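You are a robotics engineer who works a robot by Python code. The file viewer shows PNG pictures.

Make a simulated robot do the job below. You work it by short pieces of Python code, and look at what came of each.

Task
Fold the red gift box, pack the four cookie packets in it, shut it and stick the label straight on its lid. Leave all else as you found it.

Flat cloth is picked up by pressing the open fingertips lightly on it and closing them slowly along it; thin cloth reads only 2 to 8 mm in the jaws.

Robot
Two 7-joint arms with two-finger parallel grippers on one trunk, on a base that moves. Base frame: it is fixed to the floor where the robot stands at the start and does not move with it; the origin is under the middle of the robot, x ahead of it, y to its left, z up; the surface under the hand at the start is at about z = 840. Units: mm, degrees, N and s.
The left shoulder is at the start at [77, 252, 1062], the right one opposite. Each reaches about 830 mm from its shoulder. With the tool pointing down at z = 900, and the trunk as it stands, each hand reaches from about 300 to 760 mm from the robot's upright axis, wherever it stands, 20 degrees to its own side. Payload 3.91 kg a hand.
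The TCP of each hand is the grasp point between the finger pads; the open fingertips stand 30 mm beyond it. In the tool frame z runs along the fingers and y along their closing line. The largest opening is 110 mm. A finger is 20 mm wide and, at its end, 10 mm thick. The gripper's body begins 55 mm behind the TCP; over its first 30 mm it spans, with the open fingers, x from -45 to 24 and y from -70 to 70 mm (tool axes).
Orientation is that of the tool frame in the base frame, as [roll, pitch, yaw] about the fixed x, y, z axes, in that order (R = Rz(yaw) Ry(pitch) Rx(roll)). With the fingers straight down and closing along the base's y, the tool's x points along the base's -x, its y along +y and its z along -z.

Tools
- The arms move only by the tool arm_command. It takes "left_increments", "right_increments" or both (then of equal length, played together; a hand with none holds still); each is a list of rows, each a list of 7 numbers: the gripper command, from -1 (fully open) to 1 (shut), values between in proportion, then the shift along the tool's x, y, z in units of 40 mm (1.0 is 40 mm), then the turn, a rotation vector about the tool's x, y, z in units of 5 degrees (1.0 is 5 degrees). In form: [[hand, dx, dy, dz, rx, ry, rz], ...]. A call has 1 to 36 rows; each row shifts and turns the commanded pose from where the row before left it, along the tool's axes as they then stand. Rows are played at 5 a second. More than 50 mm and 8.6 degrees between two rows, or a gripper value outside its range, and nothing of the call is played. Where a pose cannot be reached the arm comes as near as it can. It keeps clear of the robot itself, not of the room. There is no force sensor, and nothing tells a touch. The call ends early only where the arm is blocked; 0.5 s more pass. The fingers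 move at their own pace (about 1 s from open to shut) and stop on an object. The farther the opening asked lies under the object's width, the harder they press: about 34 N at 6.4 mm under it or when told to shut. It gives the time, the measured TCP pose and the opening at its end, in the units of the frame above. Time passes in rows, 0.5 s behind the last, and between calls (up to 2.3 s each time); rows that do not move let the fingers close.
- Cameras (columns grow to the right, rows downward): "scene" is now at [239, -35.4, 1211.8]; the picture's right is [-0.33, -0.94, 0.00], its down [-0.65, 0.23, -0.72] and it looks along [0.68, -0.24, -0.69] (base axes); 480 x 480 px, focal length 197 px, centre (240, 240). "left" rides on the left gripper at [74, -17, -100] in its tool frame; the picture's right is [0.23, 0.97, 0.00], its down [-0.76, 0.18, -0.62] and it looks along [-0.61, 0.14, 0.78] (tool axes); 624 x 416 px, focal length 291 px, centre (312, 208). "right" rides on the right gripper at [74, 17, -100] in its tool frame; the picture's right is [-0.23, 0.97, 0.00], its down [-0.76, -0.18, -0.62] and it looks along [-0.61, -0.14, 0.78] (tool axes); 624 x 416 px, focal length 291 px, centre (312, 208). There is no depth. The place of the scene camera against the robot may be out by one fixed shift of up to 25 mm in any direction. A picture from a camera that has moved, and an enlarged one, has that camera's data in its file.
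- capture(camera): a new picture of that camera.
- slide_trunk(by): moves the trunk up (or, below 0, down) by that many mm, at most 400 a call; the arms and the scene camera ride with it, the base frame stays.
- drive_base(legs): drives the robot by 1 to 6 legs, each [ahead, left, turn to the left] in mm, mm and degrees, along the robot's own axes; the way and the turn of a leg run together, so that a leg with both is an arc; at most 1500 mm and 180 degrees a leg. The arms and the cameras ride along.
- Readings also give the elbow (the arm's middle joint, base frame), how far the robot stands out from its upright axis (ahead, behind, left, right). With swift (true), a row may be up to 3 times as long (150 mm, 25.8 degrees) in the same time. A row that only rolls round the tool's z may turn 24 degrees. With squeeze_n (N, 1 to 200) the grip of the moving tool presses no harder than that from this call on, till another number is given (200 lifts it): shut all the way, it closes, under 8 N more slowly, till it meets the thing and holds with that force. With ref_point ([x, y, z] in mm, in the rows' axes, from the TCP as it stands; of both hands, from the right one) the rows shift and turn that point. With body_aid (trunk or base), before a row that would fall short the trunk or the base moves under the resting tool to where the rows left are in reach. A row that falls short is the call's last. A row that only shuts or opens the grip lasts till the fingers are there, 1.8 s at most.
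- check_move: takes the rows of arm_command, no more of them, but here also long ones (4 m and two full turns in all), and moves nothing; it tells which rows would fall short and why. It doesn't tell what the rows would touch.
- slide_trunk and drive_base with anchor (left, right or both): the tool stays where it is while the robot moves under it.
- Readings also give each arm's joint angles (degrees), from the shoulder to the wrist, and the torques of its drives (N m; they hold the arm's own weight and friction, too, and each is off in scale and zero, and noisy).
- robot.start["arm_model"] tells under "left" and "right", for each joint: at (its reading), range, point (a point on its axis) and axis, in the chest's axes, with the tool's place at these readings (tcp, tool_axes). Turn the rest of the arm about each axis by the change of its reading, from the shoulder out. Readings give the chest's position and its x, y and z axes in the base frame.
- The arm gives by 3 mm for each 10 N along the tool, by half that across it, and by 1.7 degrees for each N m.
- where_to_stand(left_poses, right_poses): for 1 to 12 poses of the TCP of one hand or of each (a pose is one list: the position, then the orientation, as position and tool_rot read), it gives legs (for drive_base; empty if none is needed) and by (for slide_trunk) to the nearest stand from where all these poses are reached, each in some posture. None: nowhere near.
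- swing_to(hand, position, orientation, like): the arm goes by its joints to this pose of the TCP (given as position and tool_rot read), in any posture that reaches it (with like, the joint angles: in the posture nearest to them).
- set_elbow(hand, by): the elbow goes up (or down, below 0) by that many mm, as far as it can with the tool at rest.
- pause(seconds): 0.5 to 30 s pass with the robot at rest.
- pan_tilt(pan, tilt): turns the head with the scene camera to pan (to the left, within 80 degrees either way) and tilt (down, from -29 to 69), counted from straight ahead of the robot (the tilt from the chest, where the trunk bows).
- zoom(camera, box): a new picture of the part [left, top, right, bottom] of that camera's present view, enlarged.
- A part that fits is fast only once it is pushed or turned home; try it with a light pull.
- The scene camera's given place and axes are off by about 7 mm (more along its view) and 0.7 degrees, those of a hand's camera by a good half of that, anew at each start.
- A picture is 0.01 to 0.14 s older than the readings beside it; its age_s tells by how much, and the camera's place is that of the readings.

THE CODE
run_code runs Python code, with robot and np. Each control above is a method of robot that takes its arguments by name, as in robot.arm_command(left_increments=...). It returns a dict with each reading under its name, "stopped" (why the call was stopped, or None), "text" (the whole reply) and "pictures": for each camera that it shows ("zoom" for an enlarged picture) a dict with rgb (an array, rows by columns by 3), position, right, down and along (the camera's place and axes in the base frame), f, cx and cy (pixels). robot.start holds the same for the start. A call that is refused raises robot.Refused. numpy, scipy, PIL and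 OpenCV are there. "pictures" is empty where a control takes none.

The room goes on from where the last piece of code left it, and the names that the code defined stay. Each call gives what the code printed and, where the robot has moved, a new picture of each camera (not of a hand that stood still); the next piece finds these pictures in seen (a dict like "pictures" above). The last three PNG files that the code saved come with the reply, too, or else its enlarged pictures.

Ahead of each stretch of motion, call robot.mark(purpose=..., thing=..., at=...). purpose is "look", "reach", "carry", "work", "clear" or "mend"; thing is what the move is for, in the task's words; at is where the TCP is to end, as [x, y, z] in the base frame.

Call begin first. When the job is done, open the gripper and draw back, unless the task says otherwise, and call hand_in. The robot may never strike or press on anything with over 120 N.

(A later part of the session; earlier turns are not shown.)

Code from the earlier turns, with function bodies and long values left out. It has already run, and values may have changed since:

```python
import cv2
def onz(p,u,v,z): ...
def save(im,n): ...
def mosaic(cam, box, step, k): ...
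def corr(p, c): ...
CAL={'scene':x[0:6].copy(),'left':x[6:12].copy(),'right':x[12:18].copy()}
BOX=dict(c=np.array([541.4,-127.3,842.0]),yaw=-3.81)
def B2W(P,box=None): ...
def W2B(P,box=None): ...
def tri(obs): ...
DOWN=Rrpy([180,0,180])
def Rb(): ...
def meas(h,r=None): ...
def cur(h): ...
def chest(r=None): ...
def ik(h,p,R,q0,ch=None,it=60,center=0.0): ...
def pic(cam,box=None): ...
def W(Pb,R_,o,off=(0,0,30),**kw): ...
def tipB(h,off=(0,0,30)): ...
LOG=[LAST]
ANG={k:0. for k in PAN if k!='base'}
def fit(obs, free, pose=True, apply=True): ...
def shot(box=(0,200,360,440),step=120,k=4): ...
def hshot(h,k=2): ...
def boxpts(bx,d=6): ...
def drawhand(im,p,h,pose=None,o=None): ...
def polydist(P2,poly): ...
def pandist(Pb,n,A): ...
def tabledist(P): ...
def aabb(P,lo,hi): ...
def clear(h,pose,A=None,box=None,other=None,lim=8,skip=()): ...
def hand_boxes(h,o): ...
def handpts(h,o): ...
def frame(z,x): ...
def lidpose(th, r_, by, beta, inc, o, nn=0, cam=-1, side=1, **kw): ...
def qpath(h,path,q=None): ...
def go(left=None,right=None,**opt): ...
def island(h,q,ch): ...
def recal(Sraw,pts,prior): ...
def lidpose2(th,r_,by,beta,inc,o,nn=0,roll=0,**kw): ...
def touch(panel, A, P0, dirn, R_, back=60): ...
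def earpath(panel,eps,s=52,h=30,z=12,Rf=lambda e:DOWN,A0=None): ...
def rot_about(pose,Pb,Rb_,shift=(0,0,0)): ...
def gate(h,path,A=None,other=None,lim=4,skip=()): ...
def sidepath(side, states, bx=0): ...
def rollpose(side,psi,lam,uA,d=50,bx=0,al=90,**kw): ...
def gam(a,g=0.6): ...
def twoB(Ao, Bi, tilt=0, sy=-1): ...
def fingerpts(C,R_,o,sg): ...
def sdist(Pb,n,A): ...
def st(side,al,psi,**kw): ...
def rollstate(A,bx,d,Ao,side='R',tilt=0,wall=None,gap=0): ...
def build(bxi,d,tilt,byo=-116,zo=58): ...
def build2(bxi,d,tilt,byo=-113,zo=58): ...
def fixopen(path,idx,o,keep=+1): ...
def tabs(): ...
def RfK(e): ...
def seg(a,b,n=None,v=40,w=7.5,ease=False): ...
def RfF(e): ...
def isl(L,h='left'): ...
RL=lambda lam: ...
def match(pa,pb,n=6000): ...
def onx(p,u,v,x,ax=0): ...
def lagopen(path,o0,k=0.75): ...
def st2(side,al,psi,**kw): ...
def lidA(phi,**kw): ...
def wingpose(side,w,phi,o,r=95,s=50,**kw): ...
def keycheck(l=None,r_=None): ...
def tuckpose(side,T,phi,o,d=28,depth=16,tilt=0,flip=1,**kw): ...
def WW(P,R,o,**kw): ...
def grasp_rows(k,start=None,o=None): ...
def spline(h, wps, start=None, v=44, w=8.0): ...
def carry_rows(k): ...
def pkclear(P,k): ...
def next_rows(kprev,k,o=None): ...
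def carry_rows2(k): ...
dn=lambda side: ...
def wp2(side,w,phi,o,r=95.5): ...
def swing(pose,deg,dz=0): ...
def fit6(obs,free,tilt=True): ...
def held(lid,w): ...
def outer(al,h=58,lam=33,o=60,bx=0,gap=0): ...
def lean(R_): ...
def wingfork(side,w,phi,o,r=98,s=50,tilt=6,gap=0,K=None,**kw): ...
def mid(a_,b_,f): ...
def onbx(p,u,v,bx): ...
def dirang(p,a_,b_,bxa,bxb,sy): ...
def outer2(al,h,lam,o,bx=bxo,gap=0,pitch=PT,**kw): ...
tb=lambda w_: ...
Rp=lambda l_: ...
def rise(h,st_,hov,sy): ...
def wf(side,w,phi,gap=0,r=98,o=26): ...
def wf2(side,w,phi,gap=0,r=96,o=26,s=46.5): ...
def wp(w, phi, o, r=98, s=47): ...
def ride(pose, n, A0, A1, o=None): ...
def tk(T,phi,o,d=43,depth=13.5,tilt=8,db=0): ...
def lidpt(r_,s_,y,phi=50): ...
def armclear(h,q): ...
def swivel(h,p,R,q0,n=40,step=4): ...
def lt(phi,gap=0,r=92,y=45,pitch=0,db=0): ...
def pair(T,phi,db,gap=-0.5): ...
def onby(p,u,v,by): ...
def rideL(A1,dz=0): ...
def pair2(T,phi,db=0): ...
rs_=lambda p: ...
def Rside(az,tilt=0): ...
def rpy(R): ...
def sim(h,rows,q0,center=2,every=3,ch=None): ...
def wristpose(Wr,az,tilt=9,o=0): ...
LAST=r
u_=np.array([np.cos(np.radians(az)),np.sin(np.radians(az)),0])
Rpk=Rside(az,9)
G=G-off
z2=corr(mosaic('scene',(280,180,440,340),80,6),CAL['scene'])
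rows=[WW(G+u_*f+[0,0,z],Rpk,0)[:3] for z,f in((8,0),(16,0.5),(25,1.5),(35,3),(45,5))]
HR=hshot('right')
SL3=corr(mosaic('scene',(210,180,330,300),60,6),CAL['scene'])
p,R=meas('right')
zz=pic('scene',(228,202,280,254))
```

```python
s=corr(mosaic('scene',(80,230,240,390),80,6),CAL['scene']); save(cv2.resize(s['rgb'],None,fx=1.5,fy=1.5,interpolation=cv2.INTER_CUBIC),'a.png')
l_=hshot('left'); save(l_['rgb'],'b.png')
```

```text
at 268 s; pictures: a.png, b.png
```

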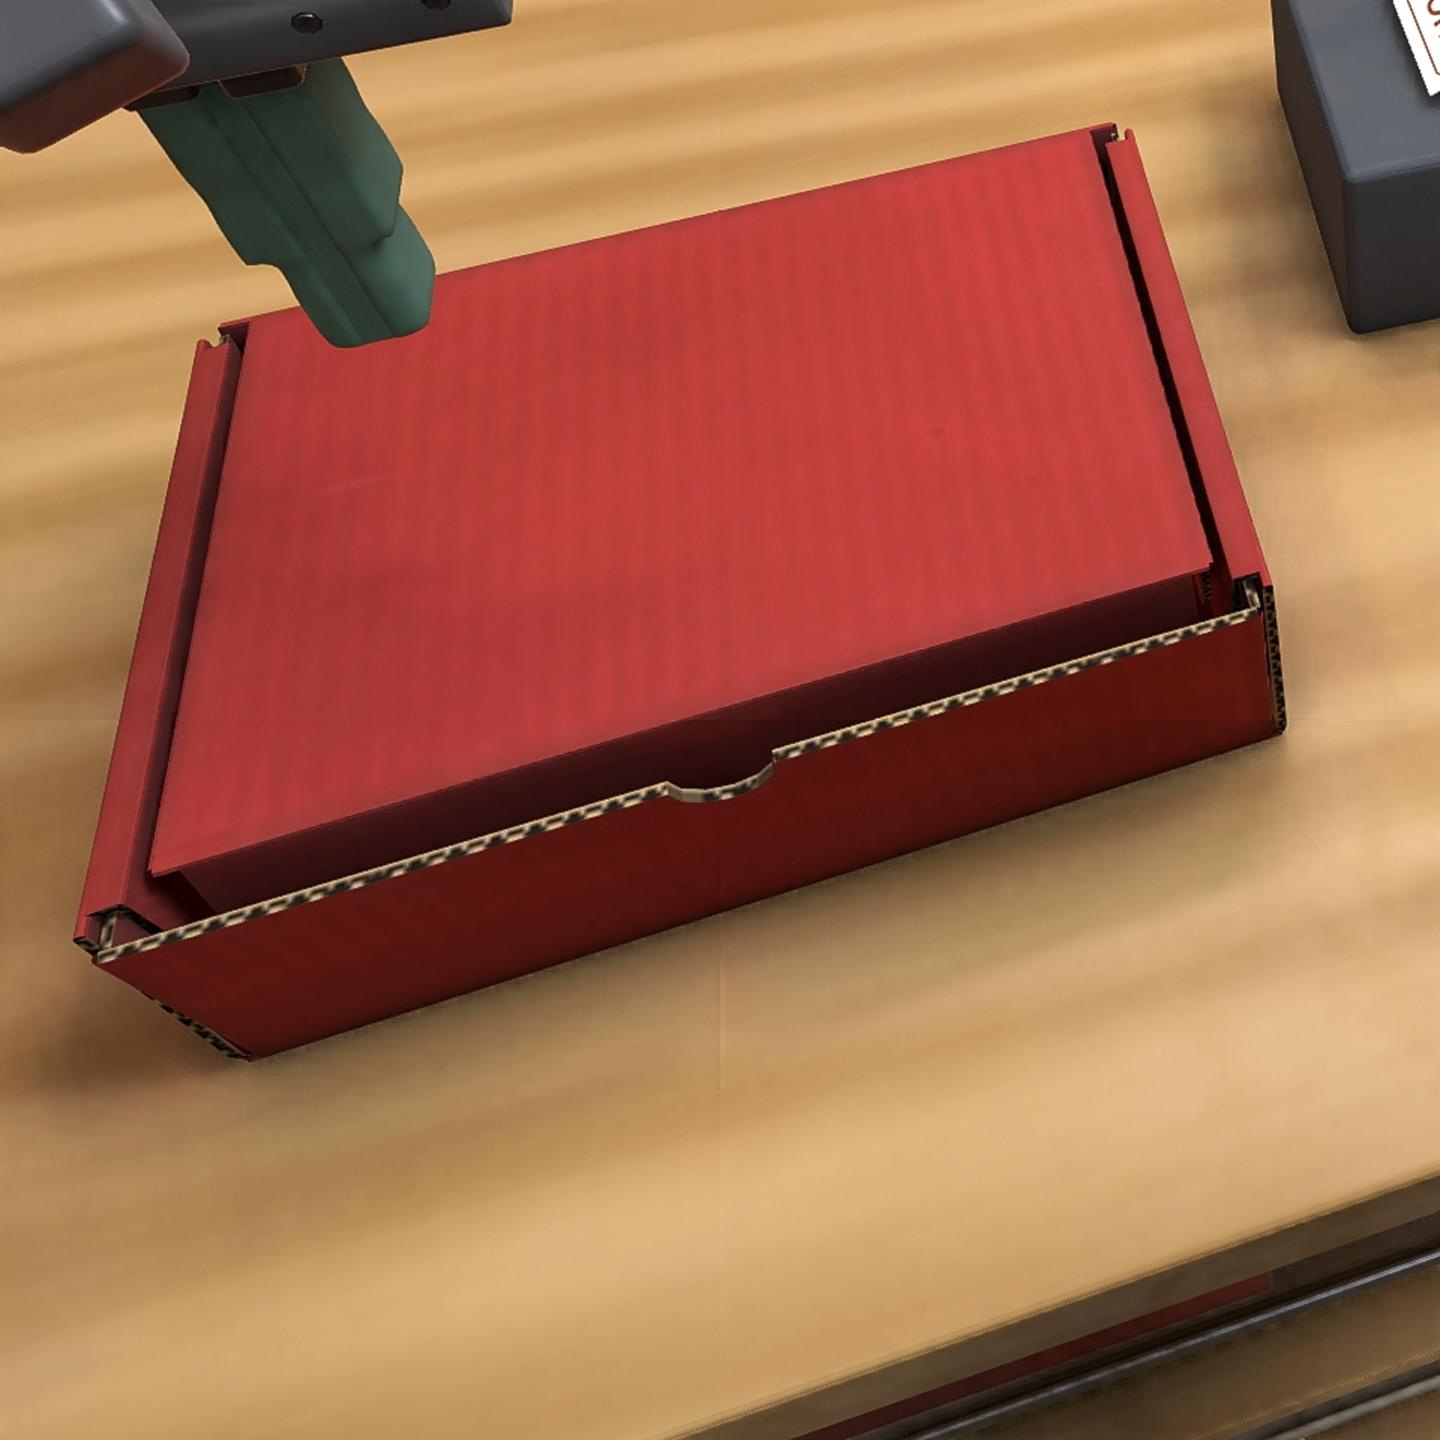

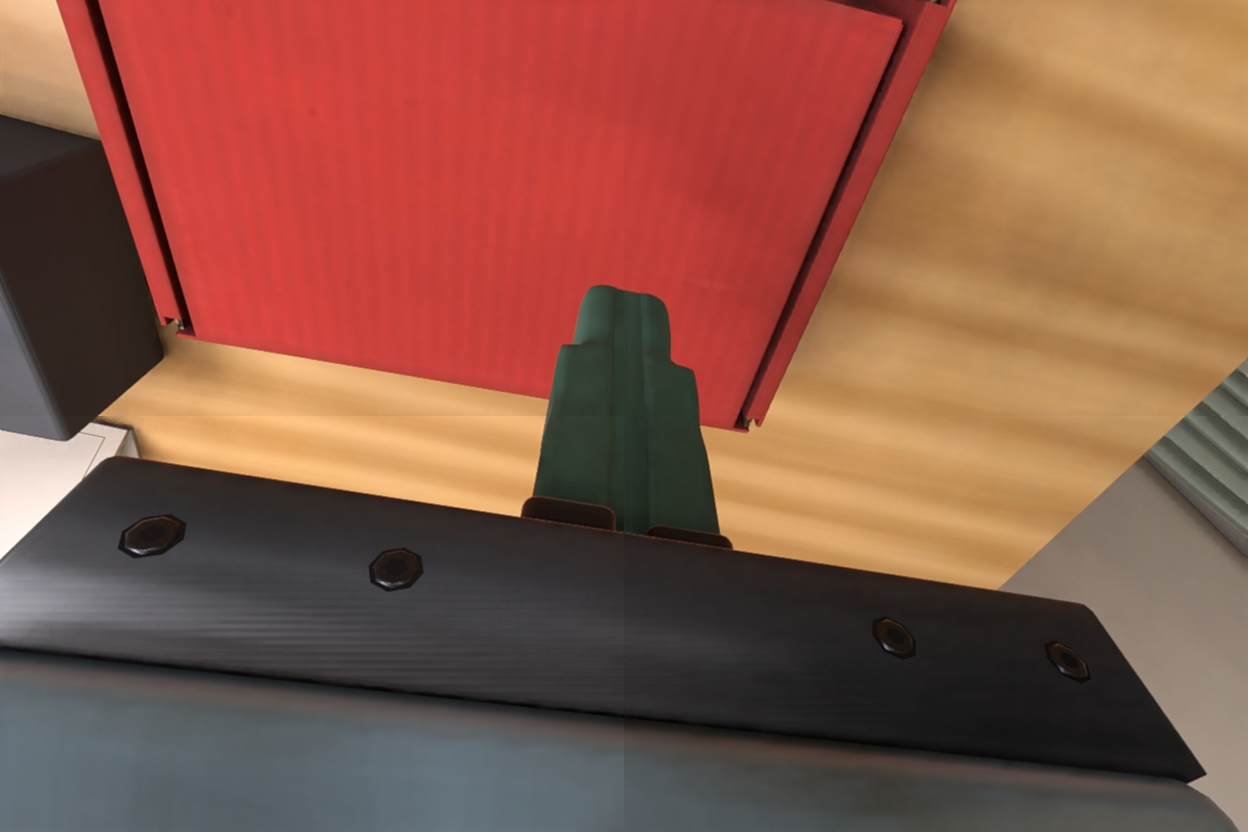

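```python
for nm,a_,b_ in [('FL',(149,871),(902,20)),('BL',(218,326),(747,432)),('BR',(1116,123),(178,336))]:
    X,res=tri([(s,a_[0]/1.5,a_[1]/1.5),(l_,*b_)]); print(nm,X.round(1),W2B(X).round(1),res)
zl=916.5
for nm,p_,uv in [('s FL',s,(149/1.5,871/1.5)),('s FR',s,(1212/1.5,563/1.5)),('s BL',s,(218/1.5,326/1.5)),('s BR',s,(1116/1.5,123/1.5)),('l FL',l_,(902,20)),('l BL',l_,(747,432)),('l BR',l_,(178,336)),('l R1',l_,(104,2)),('l R2',l_,(194,330))]:
    print(nm,W2B(onz(p_,*uv,915 if 'F' in nm else 917)).round(1))
```

```text
FL [ 455.4 -137.7  914.3] [-71.6 111.1  72. ] [array([ 1.2, -0.2]), array([ 1.2, -0. ])]
BL [ 614.5 -128.4  910.1] [ 87.3 123.6  67.8] [array([ 2. , -0.9]), array([ 1.7, -0.3])]
BR [ 611.2 -371.7  912.9] [  88.8 -119.8   70.6] [array([-0. , -0.6]), array([ 0.3, -0.7])]
s FL [-72.  111.   72.7]
s FR [ -68.1 -114.3   72.7]
s BL [ 79.9 120.2  74.7]
s BR [  84.1 -119.4   74.7]
l FL [-71.5 110.5  72.7]
l BL [ 82.4 119.8  74.7]
l BR [  86.  -117.    74.7]
l R1 [ -26.4 -110.4   74.7]
l R2 [  81.6 -110.2   74.7]
at 268 s; pictures: none, as the robot has not moved
```

```python
BOX['c']=B2W((0,-0.6,0)); BOX['yaw']=-0.25
ANG.update(K=85.5,F=85,lid=95.5)
Rpl=Rside(BOX['yaw'],9)
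hov=W((-28,-19,123),Rpl,0)
rowsC=spline('right',[WW(G+u_*8+[-2,0,68],Rside(84,9),0),WW((570,-440,992),Rside(55,9),0),WW((512,-312,982),Rside(13,9),0),W((-29,-23,130),Rside(1,9),0),hov],v=36,w=7)
rowsC+=[hov[:3]]
RLd=Rb()@DOWN
lw=W((46,-20,140),RLd,30)
rl=spline('left',[W((30,10,150),RLd,20),lw],v=22)
rl=[cur('left')]*(len(rowsC)-len(rl))+rl
print(len(rowsC)); o2=sim('right',rowsC,np.array(LAST['right_joint angles']),every=2)
q=np.array(LAST['left_joint angles'])
for w_ in rl[-5:]+[W((46,-20,70),RLd,30),W((-30,-20,70),RLd,30)]:
    q,e,m=ik('left',w_[0],w_[1],q,it=20,center=2); print(q.round(),round(e,1),round(m),island('left',q,chest()))
for a_,b_ in zip(rl,rowsC):
    c1=clear('right',b_,other=a_)
    if c1: print(tb(b_),c1)
keycheck(rl,rowsC)
```

```text
14
0 [ 616. -550.  983.] [ 76.  40. -26.  66. 126. -82.  15.] e0.0 m33 tab 138 tray 125 [ 279. -757.  969.] [ 584. -765. 1017.]
2 [ 594. -498.  990.] [ 62.  45. -24.  94. 117. -55.  31.] e0.0 m47 tab 131 tray 123 [ 227. -780.  941.] [ 512. -700. 1025.]
4 [ 569. -437.  992.] [ 61.  51. -35. 115.  84. -28.  68.] e0.0 m29 tab 149 tray 142 [ 208. -800.  951.] [ 441. -613. 1026.]
6 [ 549. -393.  991.] [ 51.  36. -30. 128.  33. -42. 106.] e0.0 m16 tab 123 tray 129 [ 201. -736.  881.] [ 384. -534. 1025.]
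8 [ 531. -352.  987.] [ 45.  16. -33. 134.   1. -59. 112.] e0.0 m10 tab 120 tray 155 [ 184. -630.  823.] [ 336. -450. 1021.]
10 [ 512. -312.  982.] [ 39.  -1. -43. 131. -30. -67. 116.] e0.0 m13 tab 140 tray 232 [ 153. -528.  804.] [ 300. -360. 1016.]
12 [ 497. -270.  965.] [ 36. -12. -52. 119. -57. -71. 128.] e0.0 m11 tab 153 tray 296 [ 129. -460.  811.] [ 279. -268. 1000.]
13 [ 497. -270.  965.] [ 37. -11. -52. 119. -57. -72. 128.] e0.0 m12 tab 152 tray 291 [ 134. -464.  811.] [ 279. -268. 1000.]
[ 114.   23.  -71.   90.   88. -107.   65.] 0.0 8 (np.float64(321.3088545293945), array([ 384.37,   54.46, 1117.37]))
[ 118.   20.  -75.   85.   89. -105.   64.] 0.0 10 (np.float64(338.01582631583955), array([ 389.27,   37.93, 1134.34]))
[ 120.   17.  -79.   80.   91. -102.   63.] 0.0 13 (np.float64(351.91966503836767), array([ 393.08,   19.73, 1146.6 ]))
[ 122.   14.  -81.   76.   92. -100.   62.] 0.0 15 (np.float64(363.2291904916166), array([ 395.94,    0.58, 1154.46]))
[123.  10. -84.  71.  92. -98.  61.] 0.0 17 (np.float64(371.8666569672739), array([ 398.07,  -19.13, 1157.11]))
[117.  11. -88.  73.  89. -92.  61.] 0.0 23 (np.float64(362.2854910845641), array([ 399.11,  -14.54, 1123.73]))
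[118.  17. -89.  94.  90. -91.  76.] 0.0 24 (np.float64(344.9179964454871), array([ 393.51,   20.88, 1125.69]))
    every row is in reach
at 268 s; pictures: scene
```

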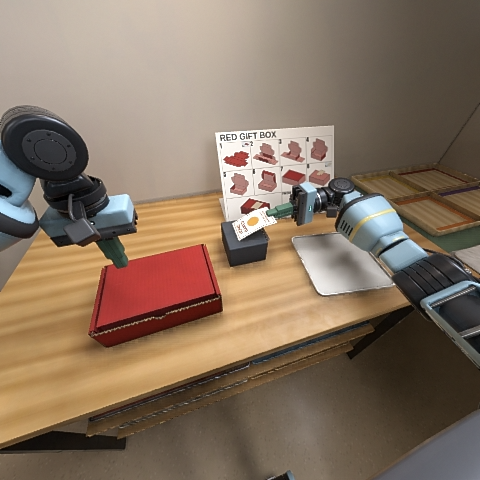

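```python
hov=W((-28,-19,126),Rpl,0)
rowsC=spline('right',[WW(G+u_*7+[-1,0,70],Rside(85,9),0),WW((570,-440,994),Rside(55,9),0),WW((512,-312,986),Rside(13,9),0),W((-28.5,-24,131),Rside(1.5,9),0)],v=34,w=6.5)
rowsC+=[hov[:3]]
rl=spline('left',[W((30,10,150),RLd,20),lw],v=18)
rl=[cur('left')]*(len(rowsC)-len(rl))+rl
robot.mark(purpose='carry',thing='label',at=[float(v) for v in hov[0]])
r=go(rl,rowsC); print(LAST['right_elbow'],LAST['right_joint torques'])
s=corr(mosaic('scene',(80,200,240,360),80,6),CAL['scene']); save(cv2.resize(s['rgb'],None,fx=1.5,fy=1.5,interpolation=cv2.INTER_CUBIC),'a.png')
l_=hshot('left'); save(l_['rgb'],'b.png'); HR=hshot('right'); save(HR['rgb'],'c.png')
```

```text
left B [ 46.1 -21.5 169.6] meas-cmd [ 0.1 -1.5 -0.4] rot [-0.  -0.3 -0.3] open 30.0 q [119.1, 9.7, -78.4, 71.1, 87.1, -101.7, 60.7]
right B [-58.  -19.2 130.7] meas-cmd [-0.4 -0.3  0. ] rot [-0.  -0.1  0.1] open 0.1 q [39.5, -9.5, -54.1, 119.1, -55.5, -74.6, 130.0]
t 272.6 stopped None chest [48.4, -300.9, 1135.4]
[148.9, -472.4, 815.4] [7.84, -8.46, 1.01, 6.1, -0.53, 0.75, 0.03]
at 273 s; pictures: scene, right, left, a.png, b.png, c.png
```

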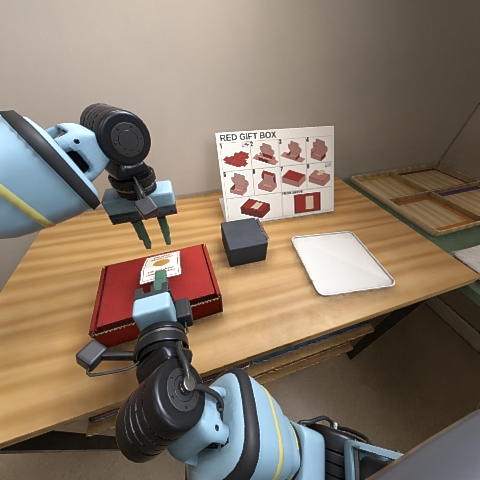

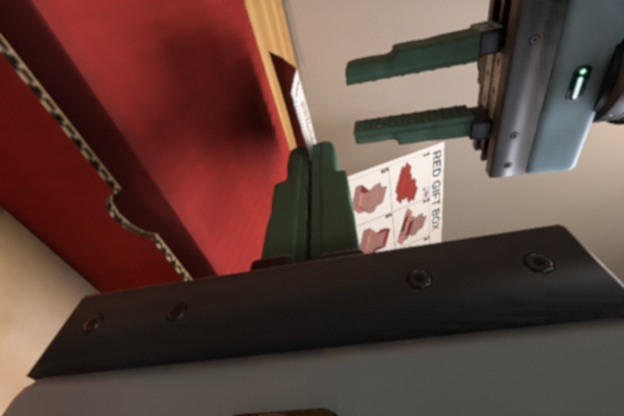

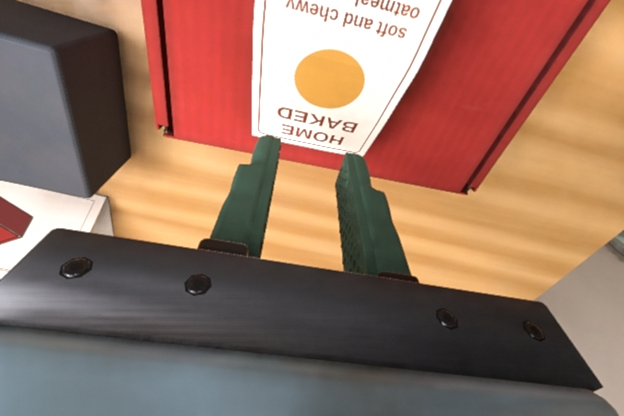

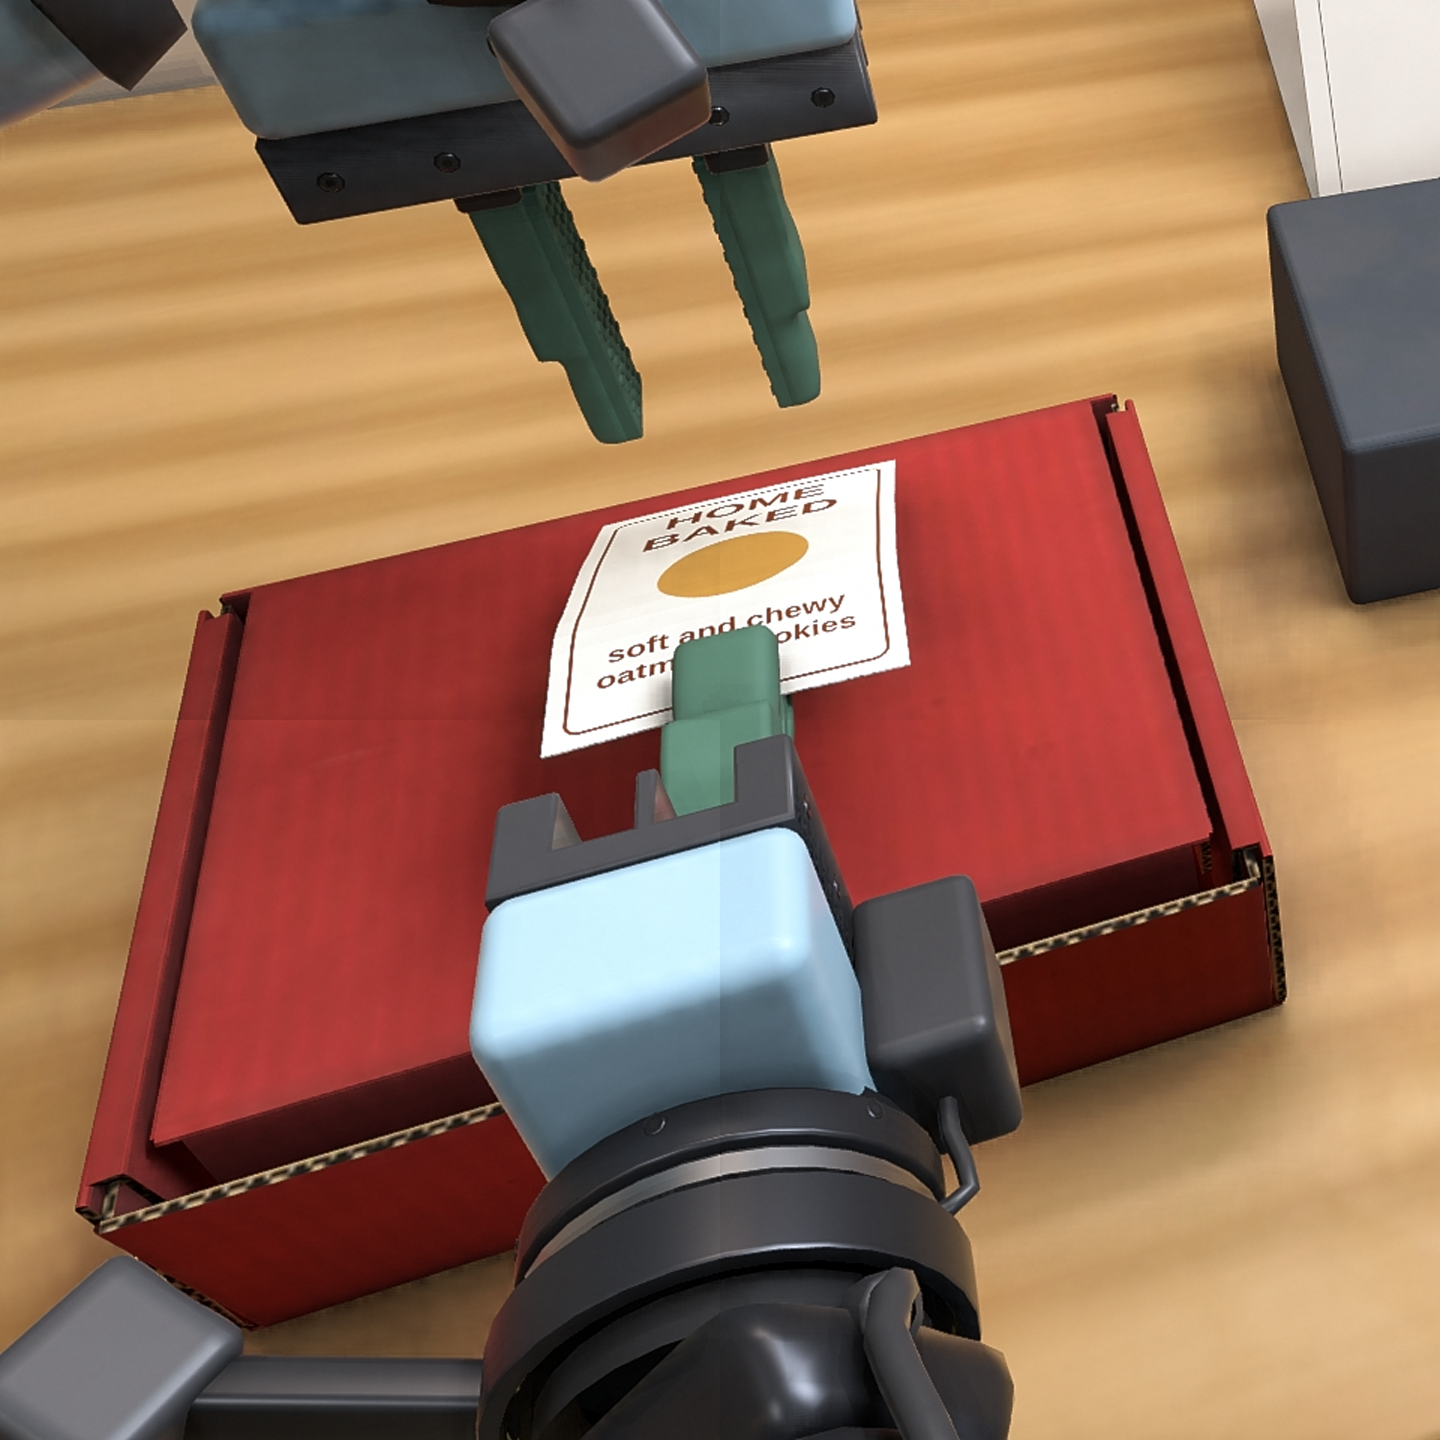

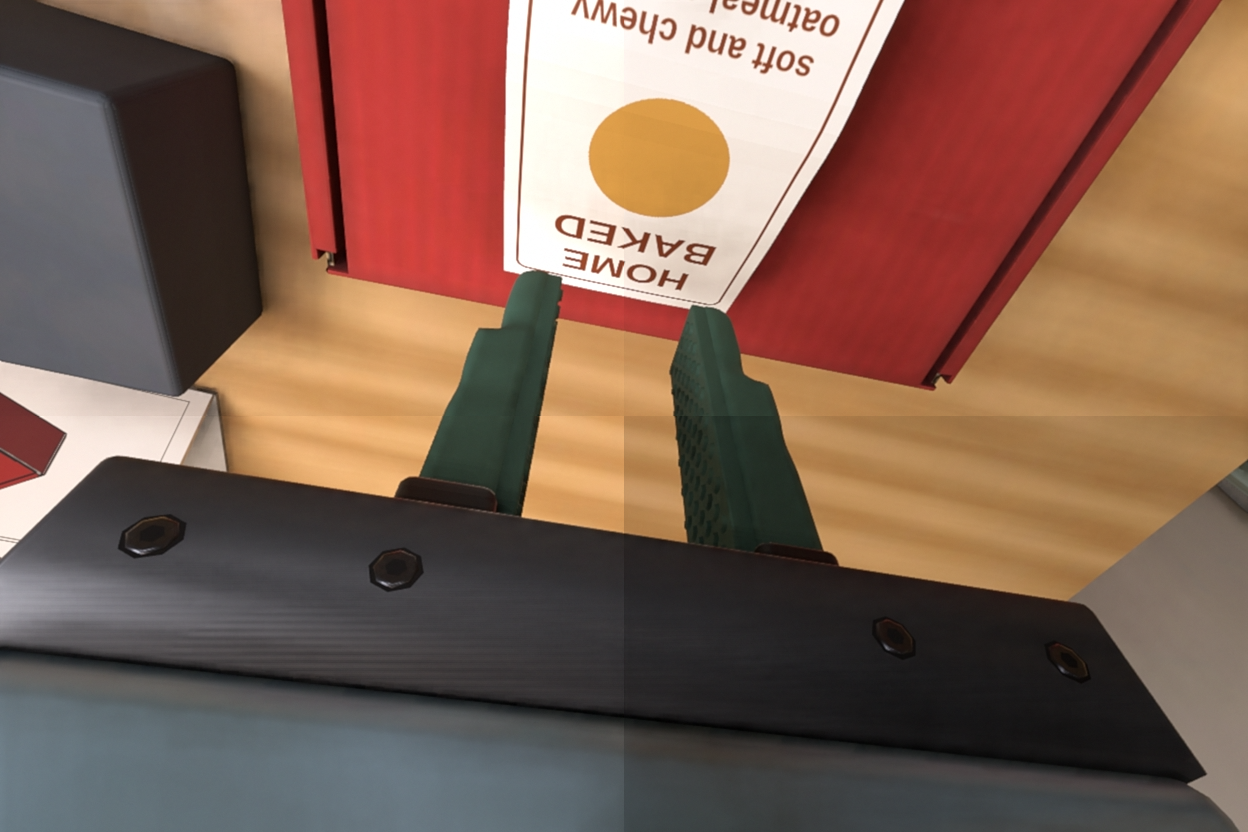

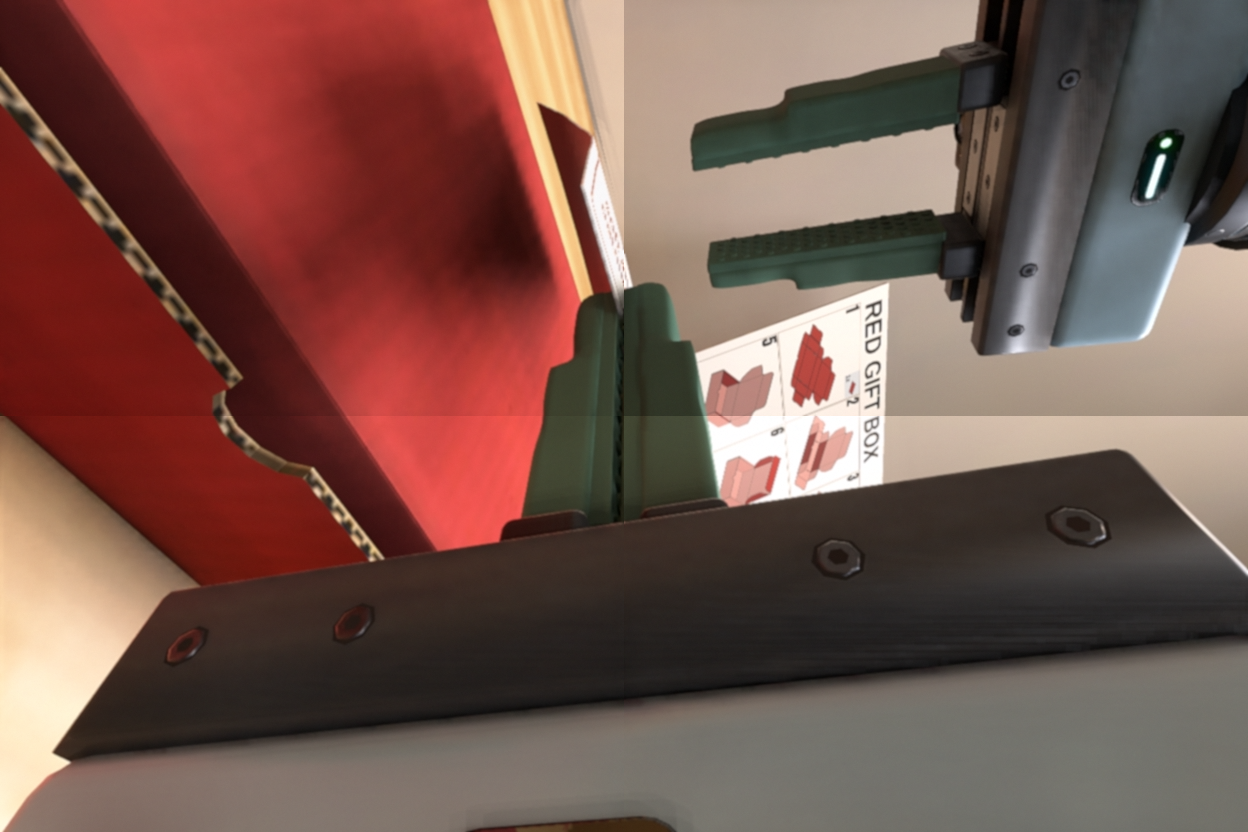

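```python
S_=lambda u,v:(s,u/1.5,v/1.5)
FLc=tri([S_(604,526),(HR,538,103),(l_,727,313)]); FRc=tri([S_(895,460),(l_,504,270)]); NLc=tri([S_(541,757),(HR,581,187)])
for nm,x in [('far L',FLc),('far R',FRc),('near L',NLc)]: print(nm,W2B(x[0]).round(1),x[1])
zf=FLc[0][2]; zn=NLc[0][2]
def ang(a,b): d=a-b; return np.degrees(np.arctan2(-d[0],d[1])).round(2)
sB=lambda u,v,z:W2B(onz(s,u/1.5,v/1.5,z)); lB=lambda u,v,z:W2B(onz(l_,u,v,z))
a,b,c_,d=sB(604,526,zf),sB(895,460,zf),sB(541,757,zn),sB(910,664,zn)
print('scene label',a.round(1),b.round(1),c_.round(1),d.round(1),'far edge',ang(a,b),'near edge',ang(c_,d),'axis',np.degrees(np.arctan2((a+b-c_-d)[1],(a+b-c_-d)[0])).round(2))
a,b,c_,d=sB(220,596,915),sB(1116,394,915),sB(151,1140,915),sB(1212,833,915)
print('scene lid',a.round(1),b.round(1),c_.round(1),d.round(1),'back',ang(a,b),'front',ang(c_,d),'axis',np.degrees(np.arctan2((a+b-c_-d)[1],(a+b-c_-d)[0])).round(2))
a,b=lB(727,313,zf),lB(504,270,zf); print('left label',a.round(1),b.round(1),ang(a,b))
a,b=lB(934,390,915),lB(327,273,915); print('left lid',a.round(1),b.round(1),ang(a,b))
print(tri([S_(220,596),(l_,934,390)])[0]-BOX['c'],tri([S_(1116,394),(l_,327,273)])[0]-BOX['c'])
```

```text
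far L [61.6 18.4 89.1] [array([ 2.1, -1.5]), array([-0. , -4.3]), array([-0.7, -2.6])]
far R [ 64.  -56.8  86.9] [array([ 1.8, -1.5]), array([ 2.7, -0.7])]
near L [-43.   18.7 128.5] [array([3. , 1.2]), array([ 2.1, -4.9])]
scene label [61.1 19.2 89.1] [ 61.1 -56.2  89.1] [-42.2  19.6 128.5] [-42.4 -56.1 128.5] far edge 0.02 near edge -0.13 axis -0.14
scene lid [ 84.1 120.7  72.7] [  84.4 -120.1   72.7] [-70.  112.8  72.7] [ -69.6 -112.6   72.7] back 0.08 front 0.11 axis 0.07
left label [62.5 19.  89.1] [ 63.3 -57.4  89.1] 0.56
left lid [ 86.3 119.7  72.7] [  86.5 -121.2   72.7] 0.03
[ 89.53 122.96  68.04] [  85.76 -121.18   71.8 ]
at 273 s; pictures: none, as the robot has not moved
```

```python
pts_=[(-27.3,-19.8,118),(-27,-20,112),(-29,-20,106.5),(-31,-20,101),(-32.8,-20,95),(-33.8,-20,90.5)]
rr=[W(P,Rpl,0)[:3] for P in pts_]
rl=[W((46,-19,z),RLd,30)[:3] for z in (136,128,119,110,101,94)]
for a_,b_ in zip(rl,rr):
    c1=clear('right',b_,other=a_,lim=6)
    if c1: print(tb(b_),c1)
robot.mark(purpose='carry',thing='label',at=[float(v) for v in rr[-1][0]])
r=go(rl,rr); print(LAST['right_elbow'],LAST['right_joint torques'])
s=corr(mosaic('scene',(80,200,240,360),80,6),CAL['scene']); save(cv2.resize(s['rgb'],None,fx=1.5,fy=1.5,interpolation=cv2.INTER_CUBIC),'a.png')
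l_=hshot('left'); save(l_['rgb'],'b.png'); HR=hshot('right'); save(HR['rgb'],'c.png')
```

```text
left B [ 46.8 -18.8 123.5] meas-cmd [ 0.8  0.2 -0.5] rot [ 0.1 -0.3 -0.3] open 30.0 q [115.6, 10.6, -81.1, 72.7, 85.1, -97.5, 61.0]
right B [-63.8 -19.1  94.6] meas-cmd [-0.4  0.8 -0.6] rot [ 0.1 -0.1  0.1] open 0.1 q [36.5, -6.4, -55.4, 117.0, -58.1, -71.5, 135.7]
t 274.2 stopped None chest [48.6, -301.0, 1134.9]
[134.9, -490.5, 804.0] [6.86, -8.16, 0.98, 6.94, -0.67, 0.57, 0.07]
at 274 s; pictures: scene, right, left, a.png, b.png, c.png
```

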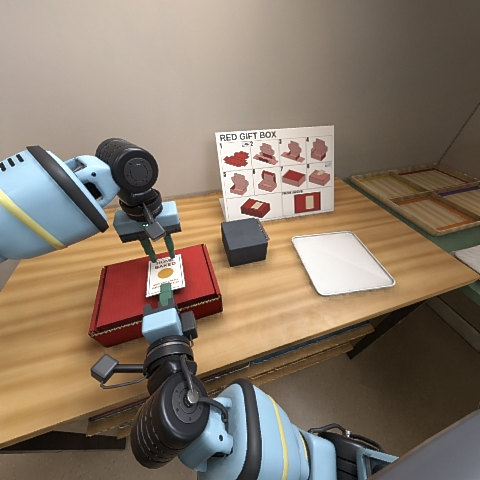

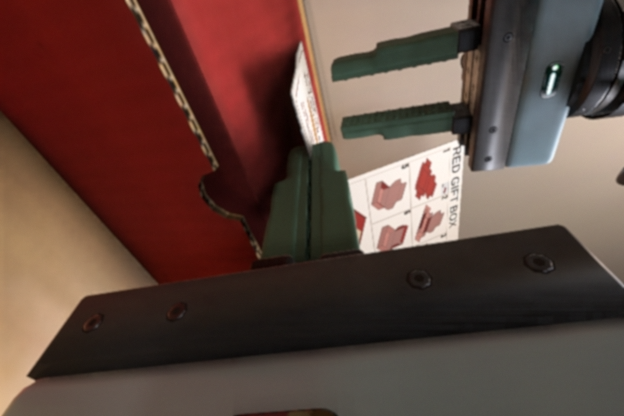

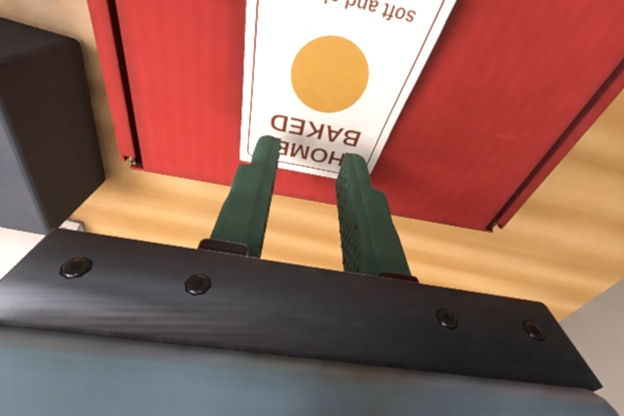

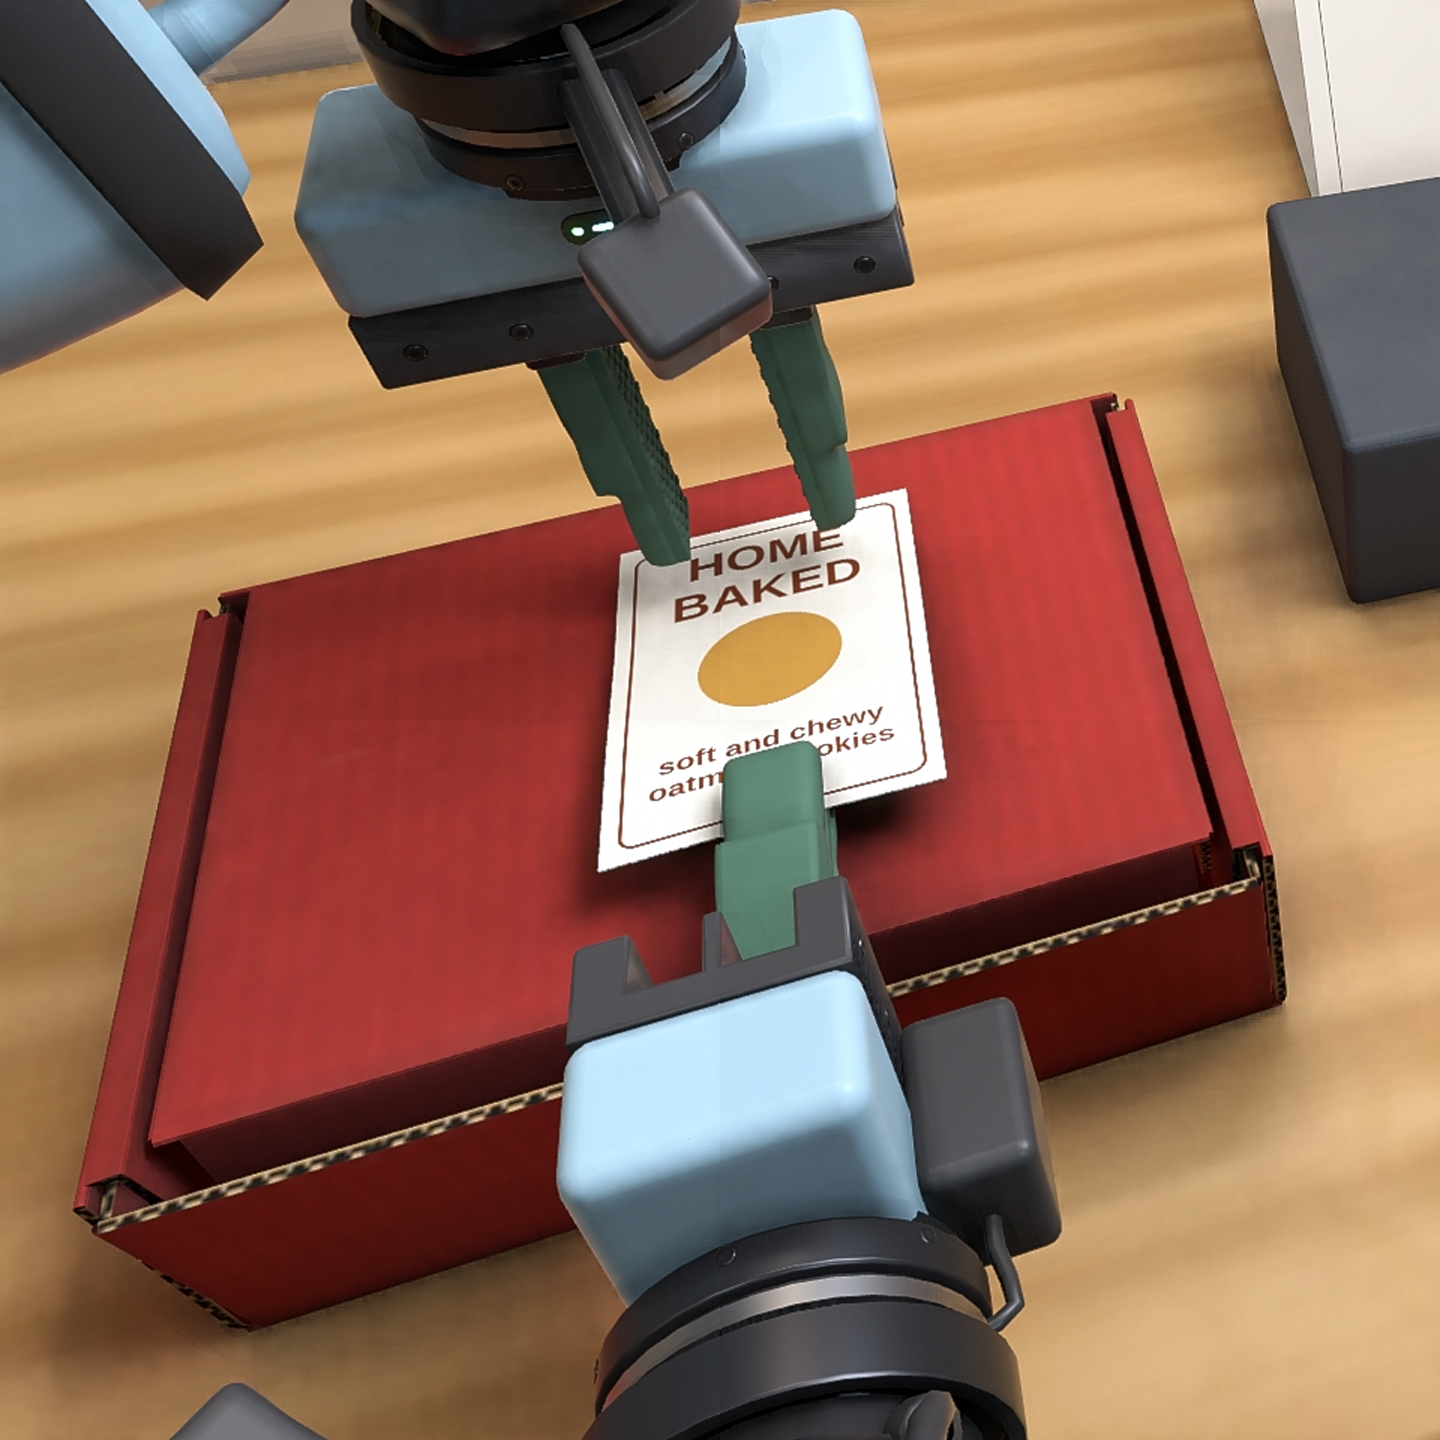

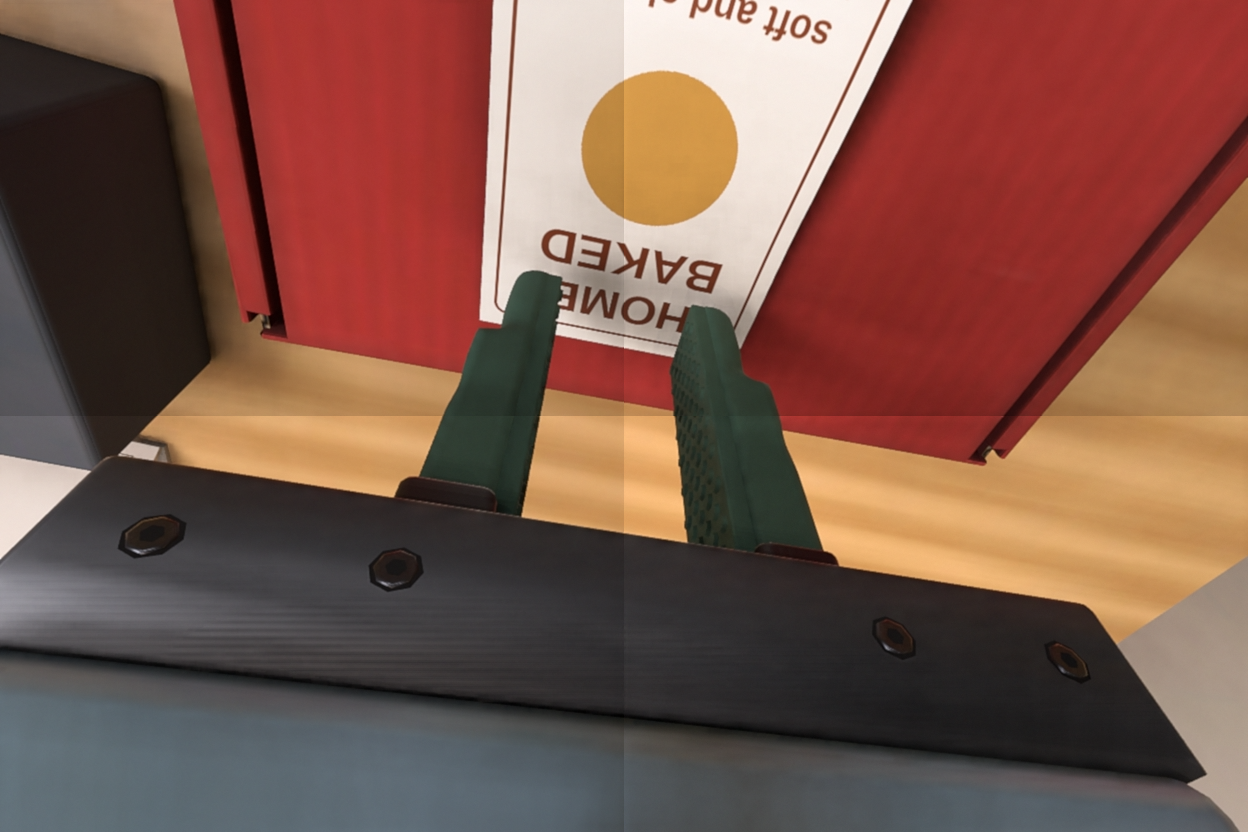

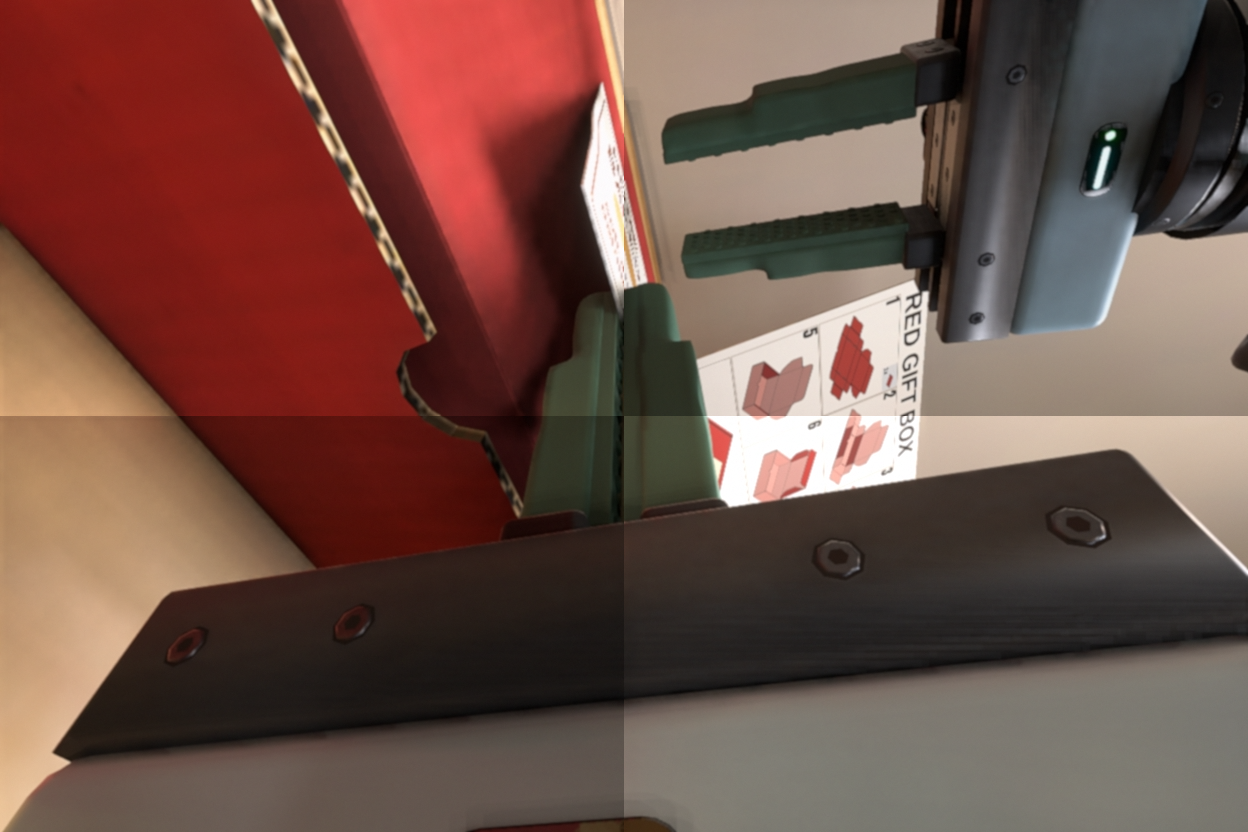

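```python
FLc=tri([S_(621,553),(HR,602,83)]); print(W2B(FLc[0]).round(1),FLc[1])
a,b,c_,d=sB(621,553,916.5),sB(905,488,916.5),sB(598,871,934.5),sB(946,777,934.5)
print('scene label',a.round(1),b.round(1),c_.round(1),d.round(1),'far edge',ang(a,b),'near edge',ang(c_,d),'axis',np.degrees(np.arctan2((a+b-c_-d)[1],(a+b-c_-d)[0])).round(2))
ok=abs(ang(a,b))<1 and abs(ang(c_,d))<1
if ok:
    rl=[W((45,-19.5,z),RLd,30)[:3] for z in (86,80,76,73.5,71.5,71.5)]
    rr=[W((x,-20,90.5),Rpl,0)[:3] for x in (-33.8,-33.6,-33.2,-33,-33,-33)]
    robot.mark(purpose='work',thing='label',at=[float(v) for v in rl[-1][0]])
    r=go(rl,rr); print(tipB('left'),LAST['left_joint torques'],LOG[-2]['left_joint torques'])
    s=corr(mosaic('scene',(80,200,240,360),80,6),CAL['scene']); save(cv2.resize(s['rgb'],None,fx=1.5,fy=1.5,interpolation=cv2.INTER_CUBIC),'a.png')
    HR=hshot('right'); save(HR['rgb'],'c.png')
```

```text
[62.2 17.5 75.3] [array([3.3, 0.9]), array([ 1.1, -4.3])]
scene label [64.2 19.1 74.2] [ 64.  -56.5  74.2] [-48.1  19.1  92.2] [-48.1 -56.7  92.2] far edge -0.14 near edge 0.0 axis 0.05
left B [ 45.3 -20.6 104.7] meas-cmd [ 0.3 -1.1  3.2] rot [-0.  -0.3 -0.3] open 30.0 q [113.6, 10.9, -81.7, 73.3, 83.7, -95.9, 61.2]
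right B [-62.6 -19.1  95.3] meas-cmd [0.  0.8 0.1] rot [-0.  -0.2  0.1] open 0.1 q [36.6, -6.4, -55.2, 117.0, -58.0, -71.4, 135.7]
t 275.5 stopped None chest [48.3, -301.0, 1134.9]
[ 45.5 -20.6  74.7] [27.02, 0.57, 5.26, 1.02, 0.06, -0.2, 0.07] [29.28, 0.84, 6.38, 1.0, -0.06, -0.05, -0.07]
at 276 s; pictures: scene, left, a.png, c.png
```

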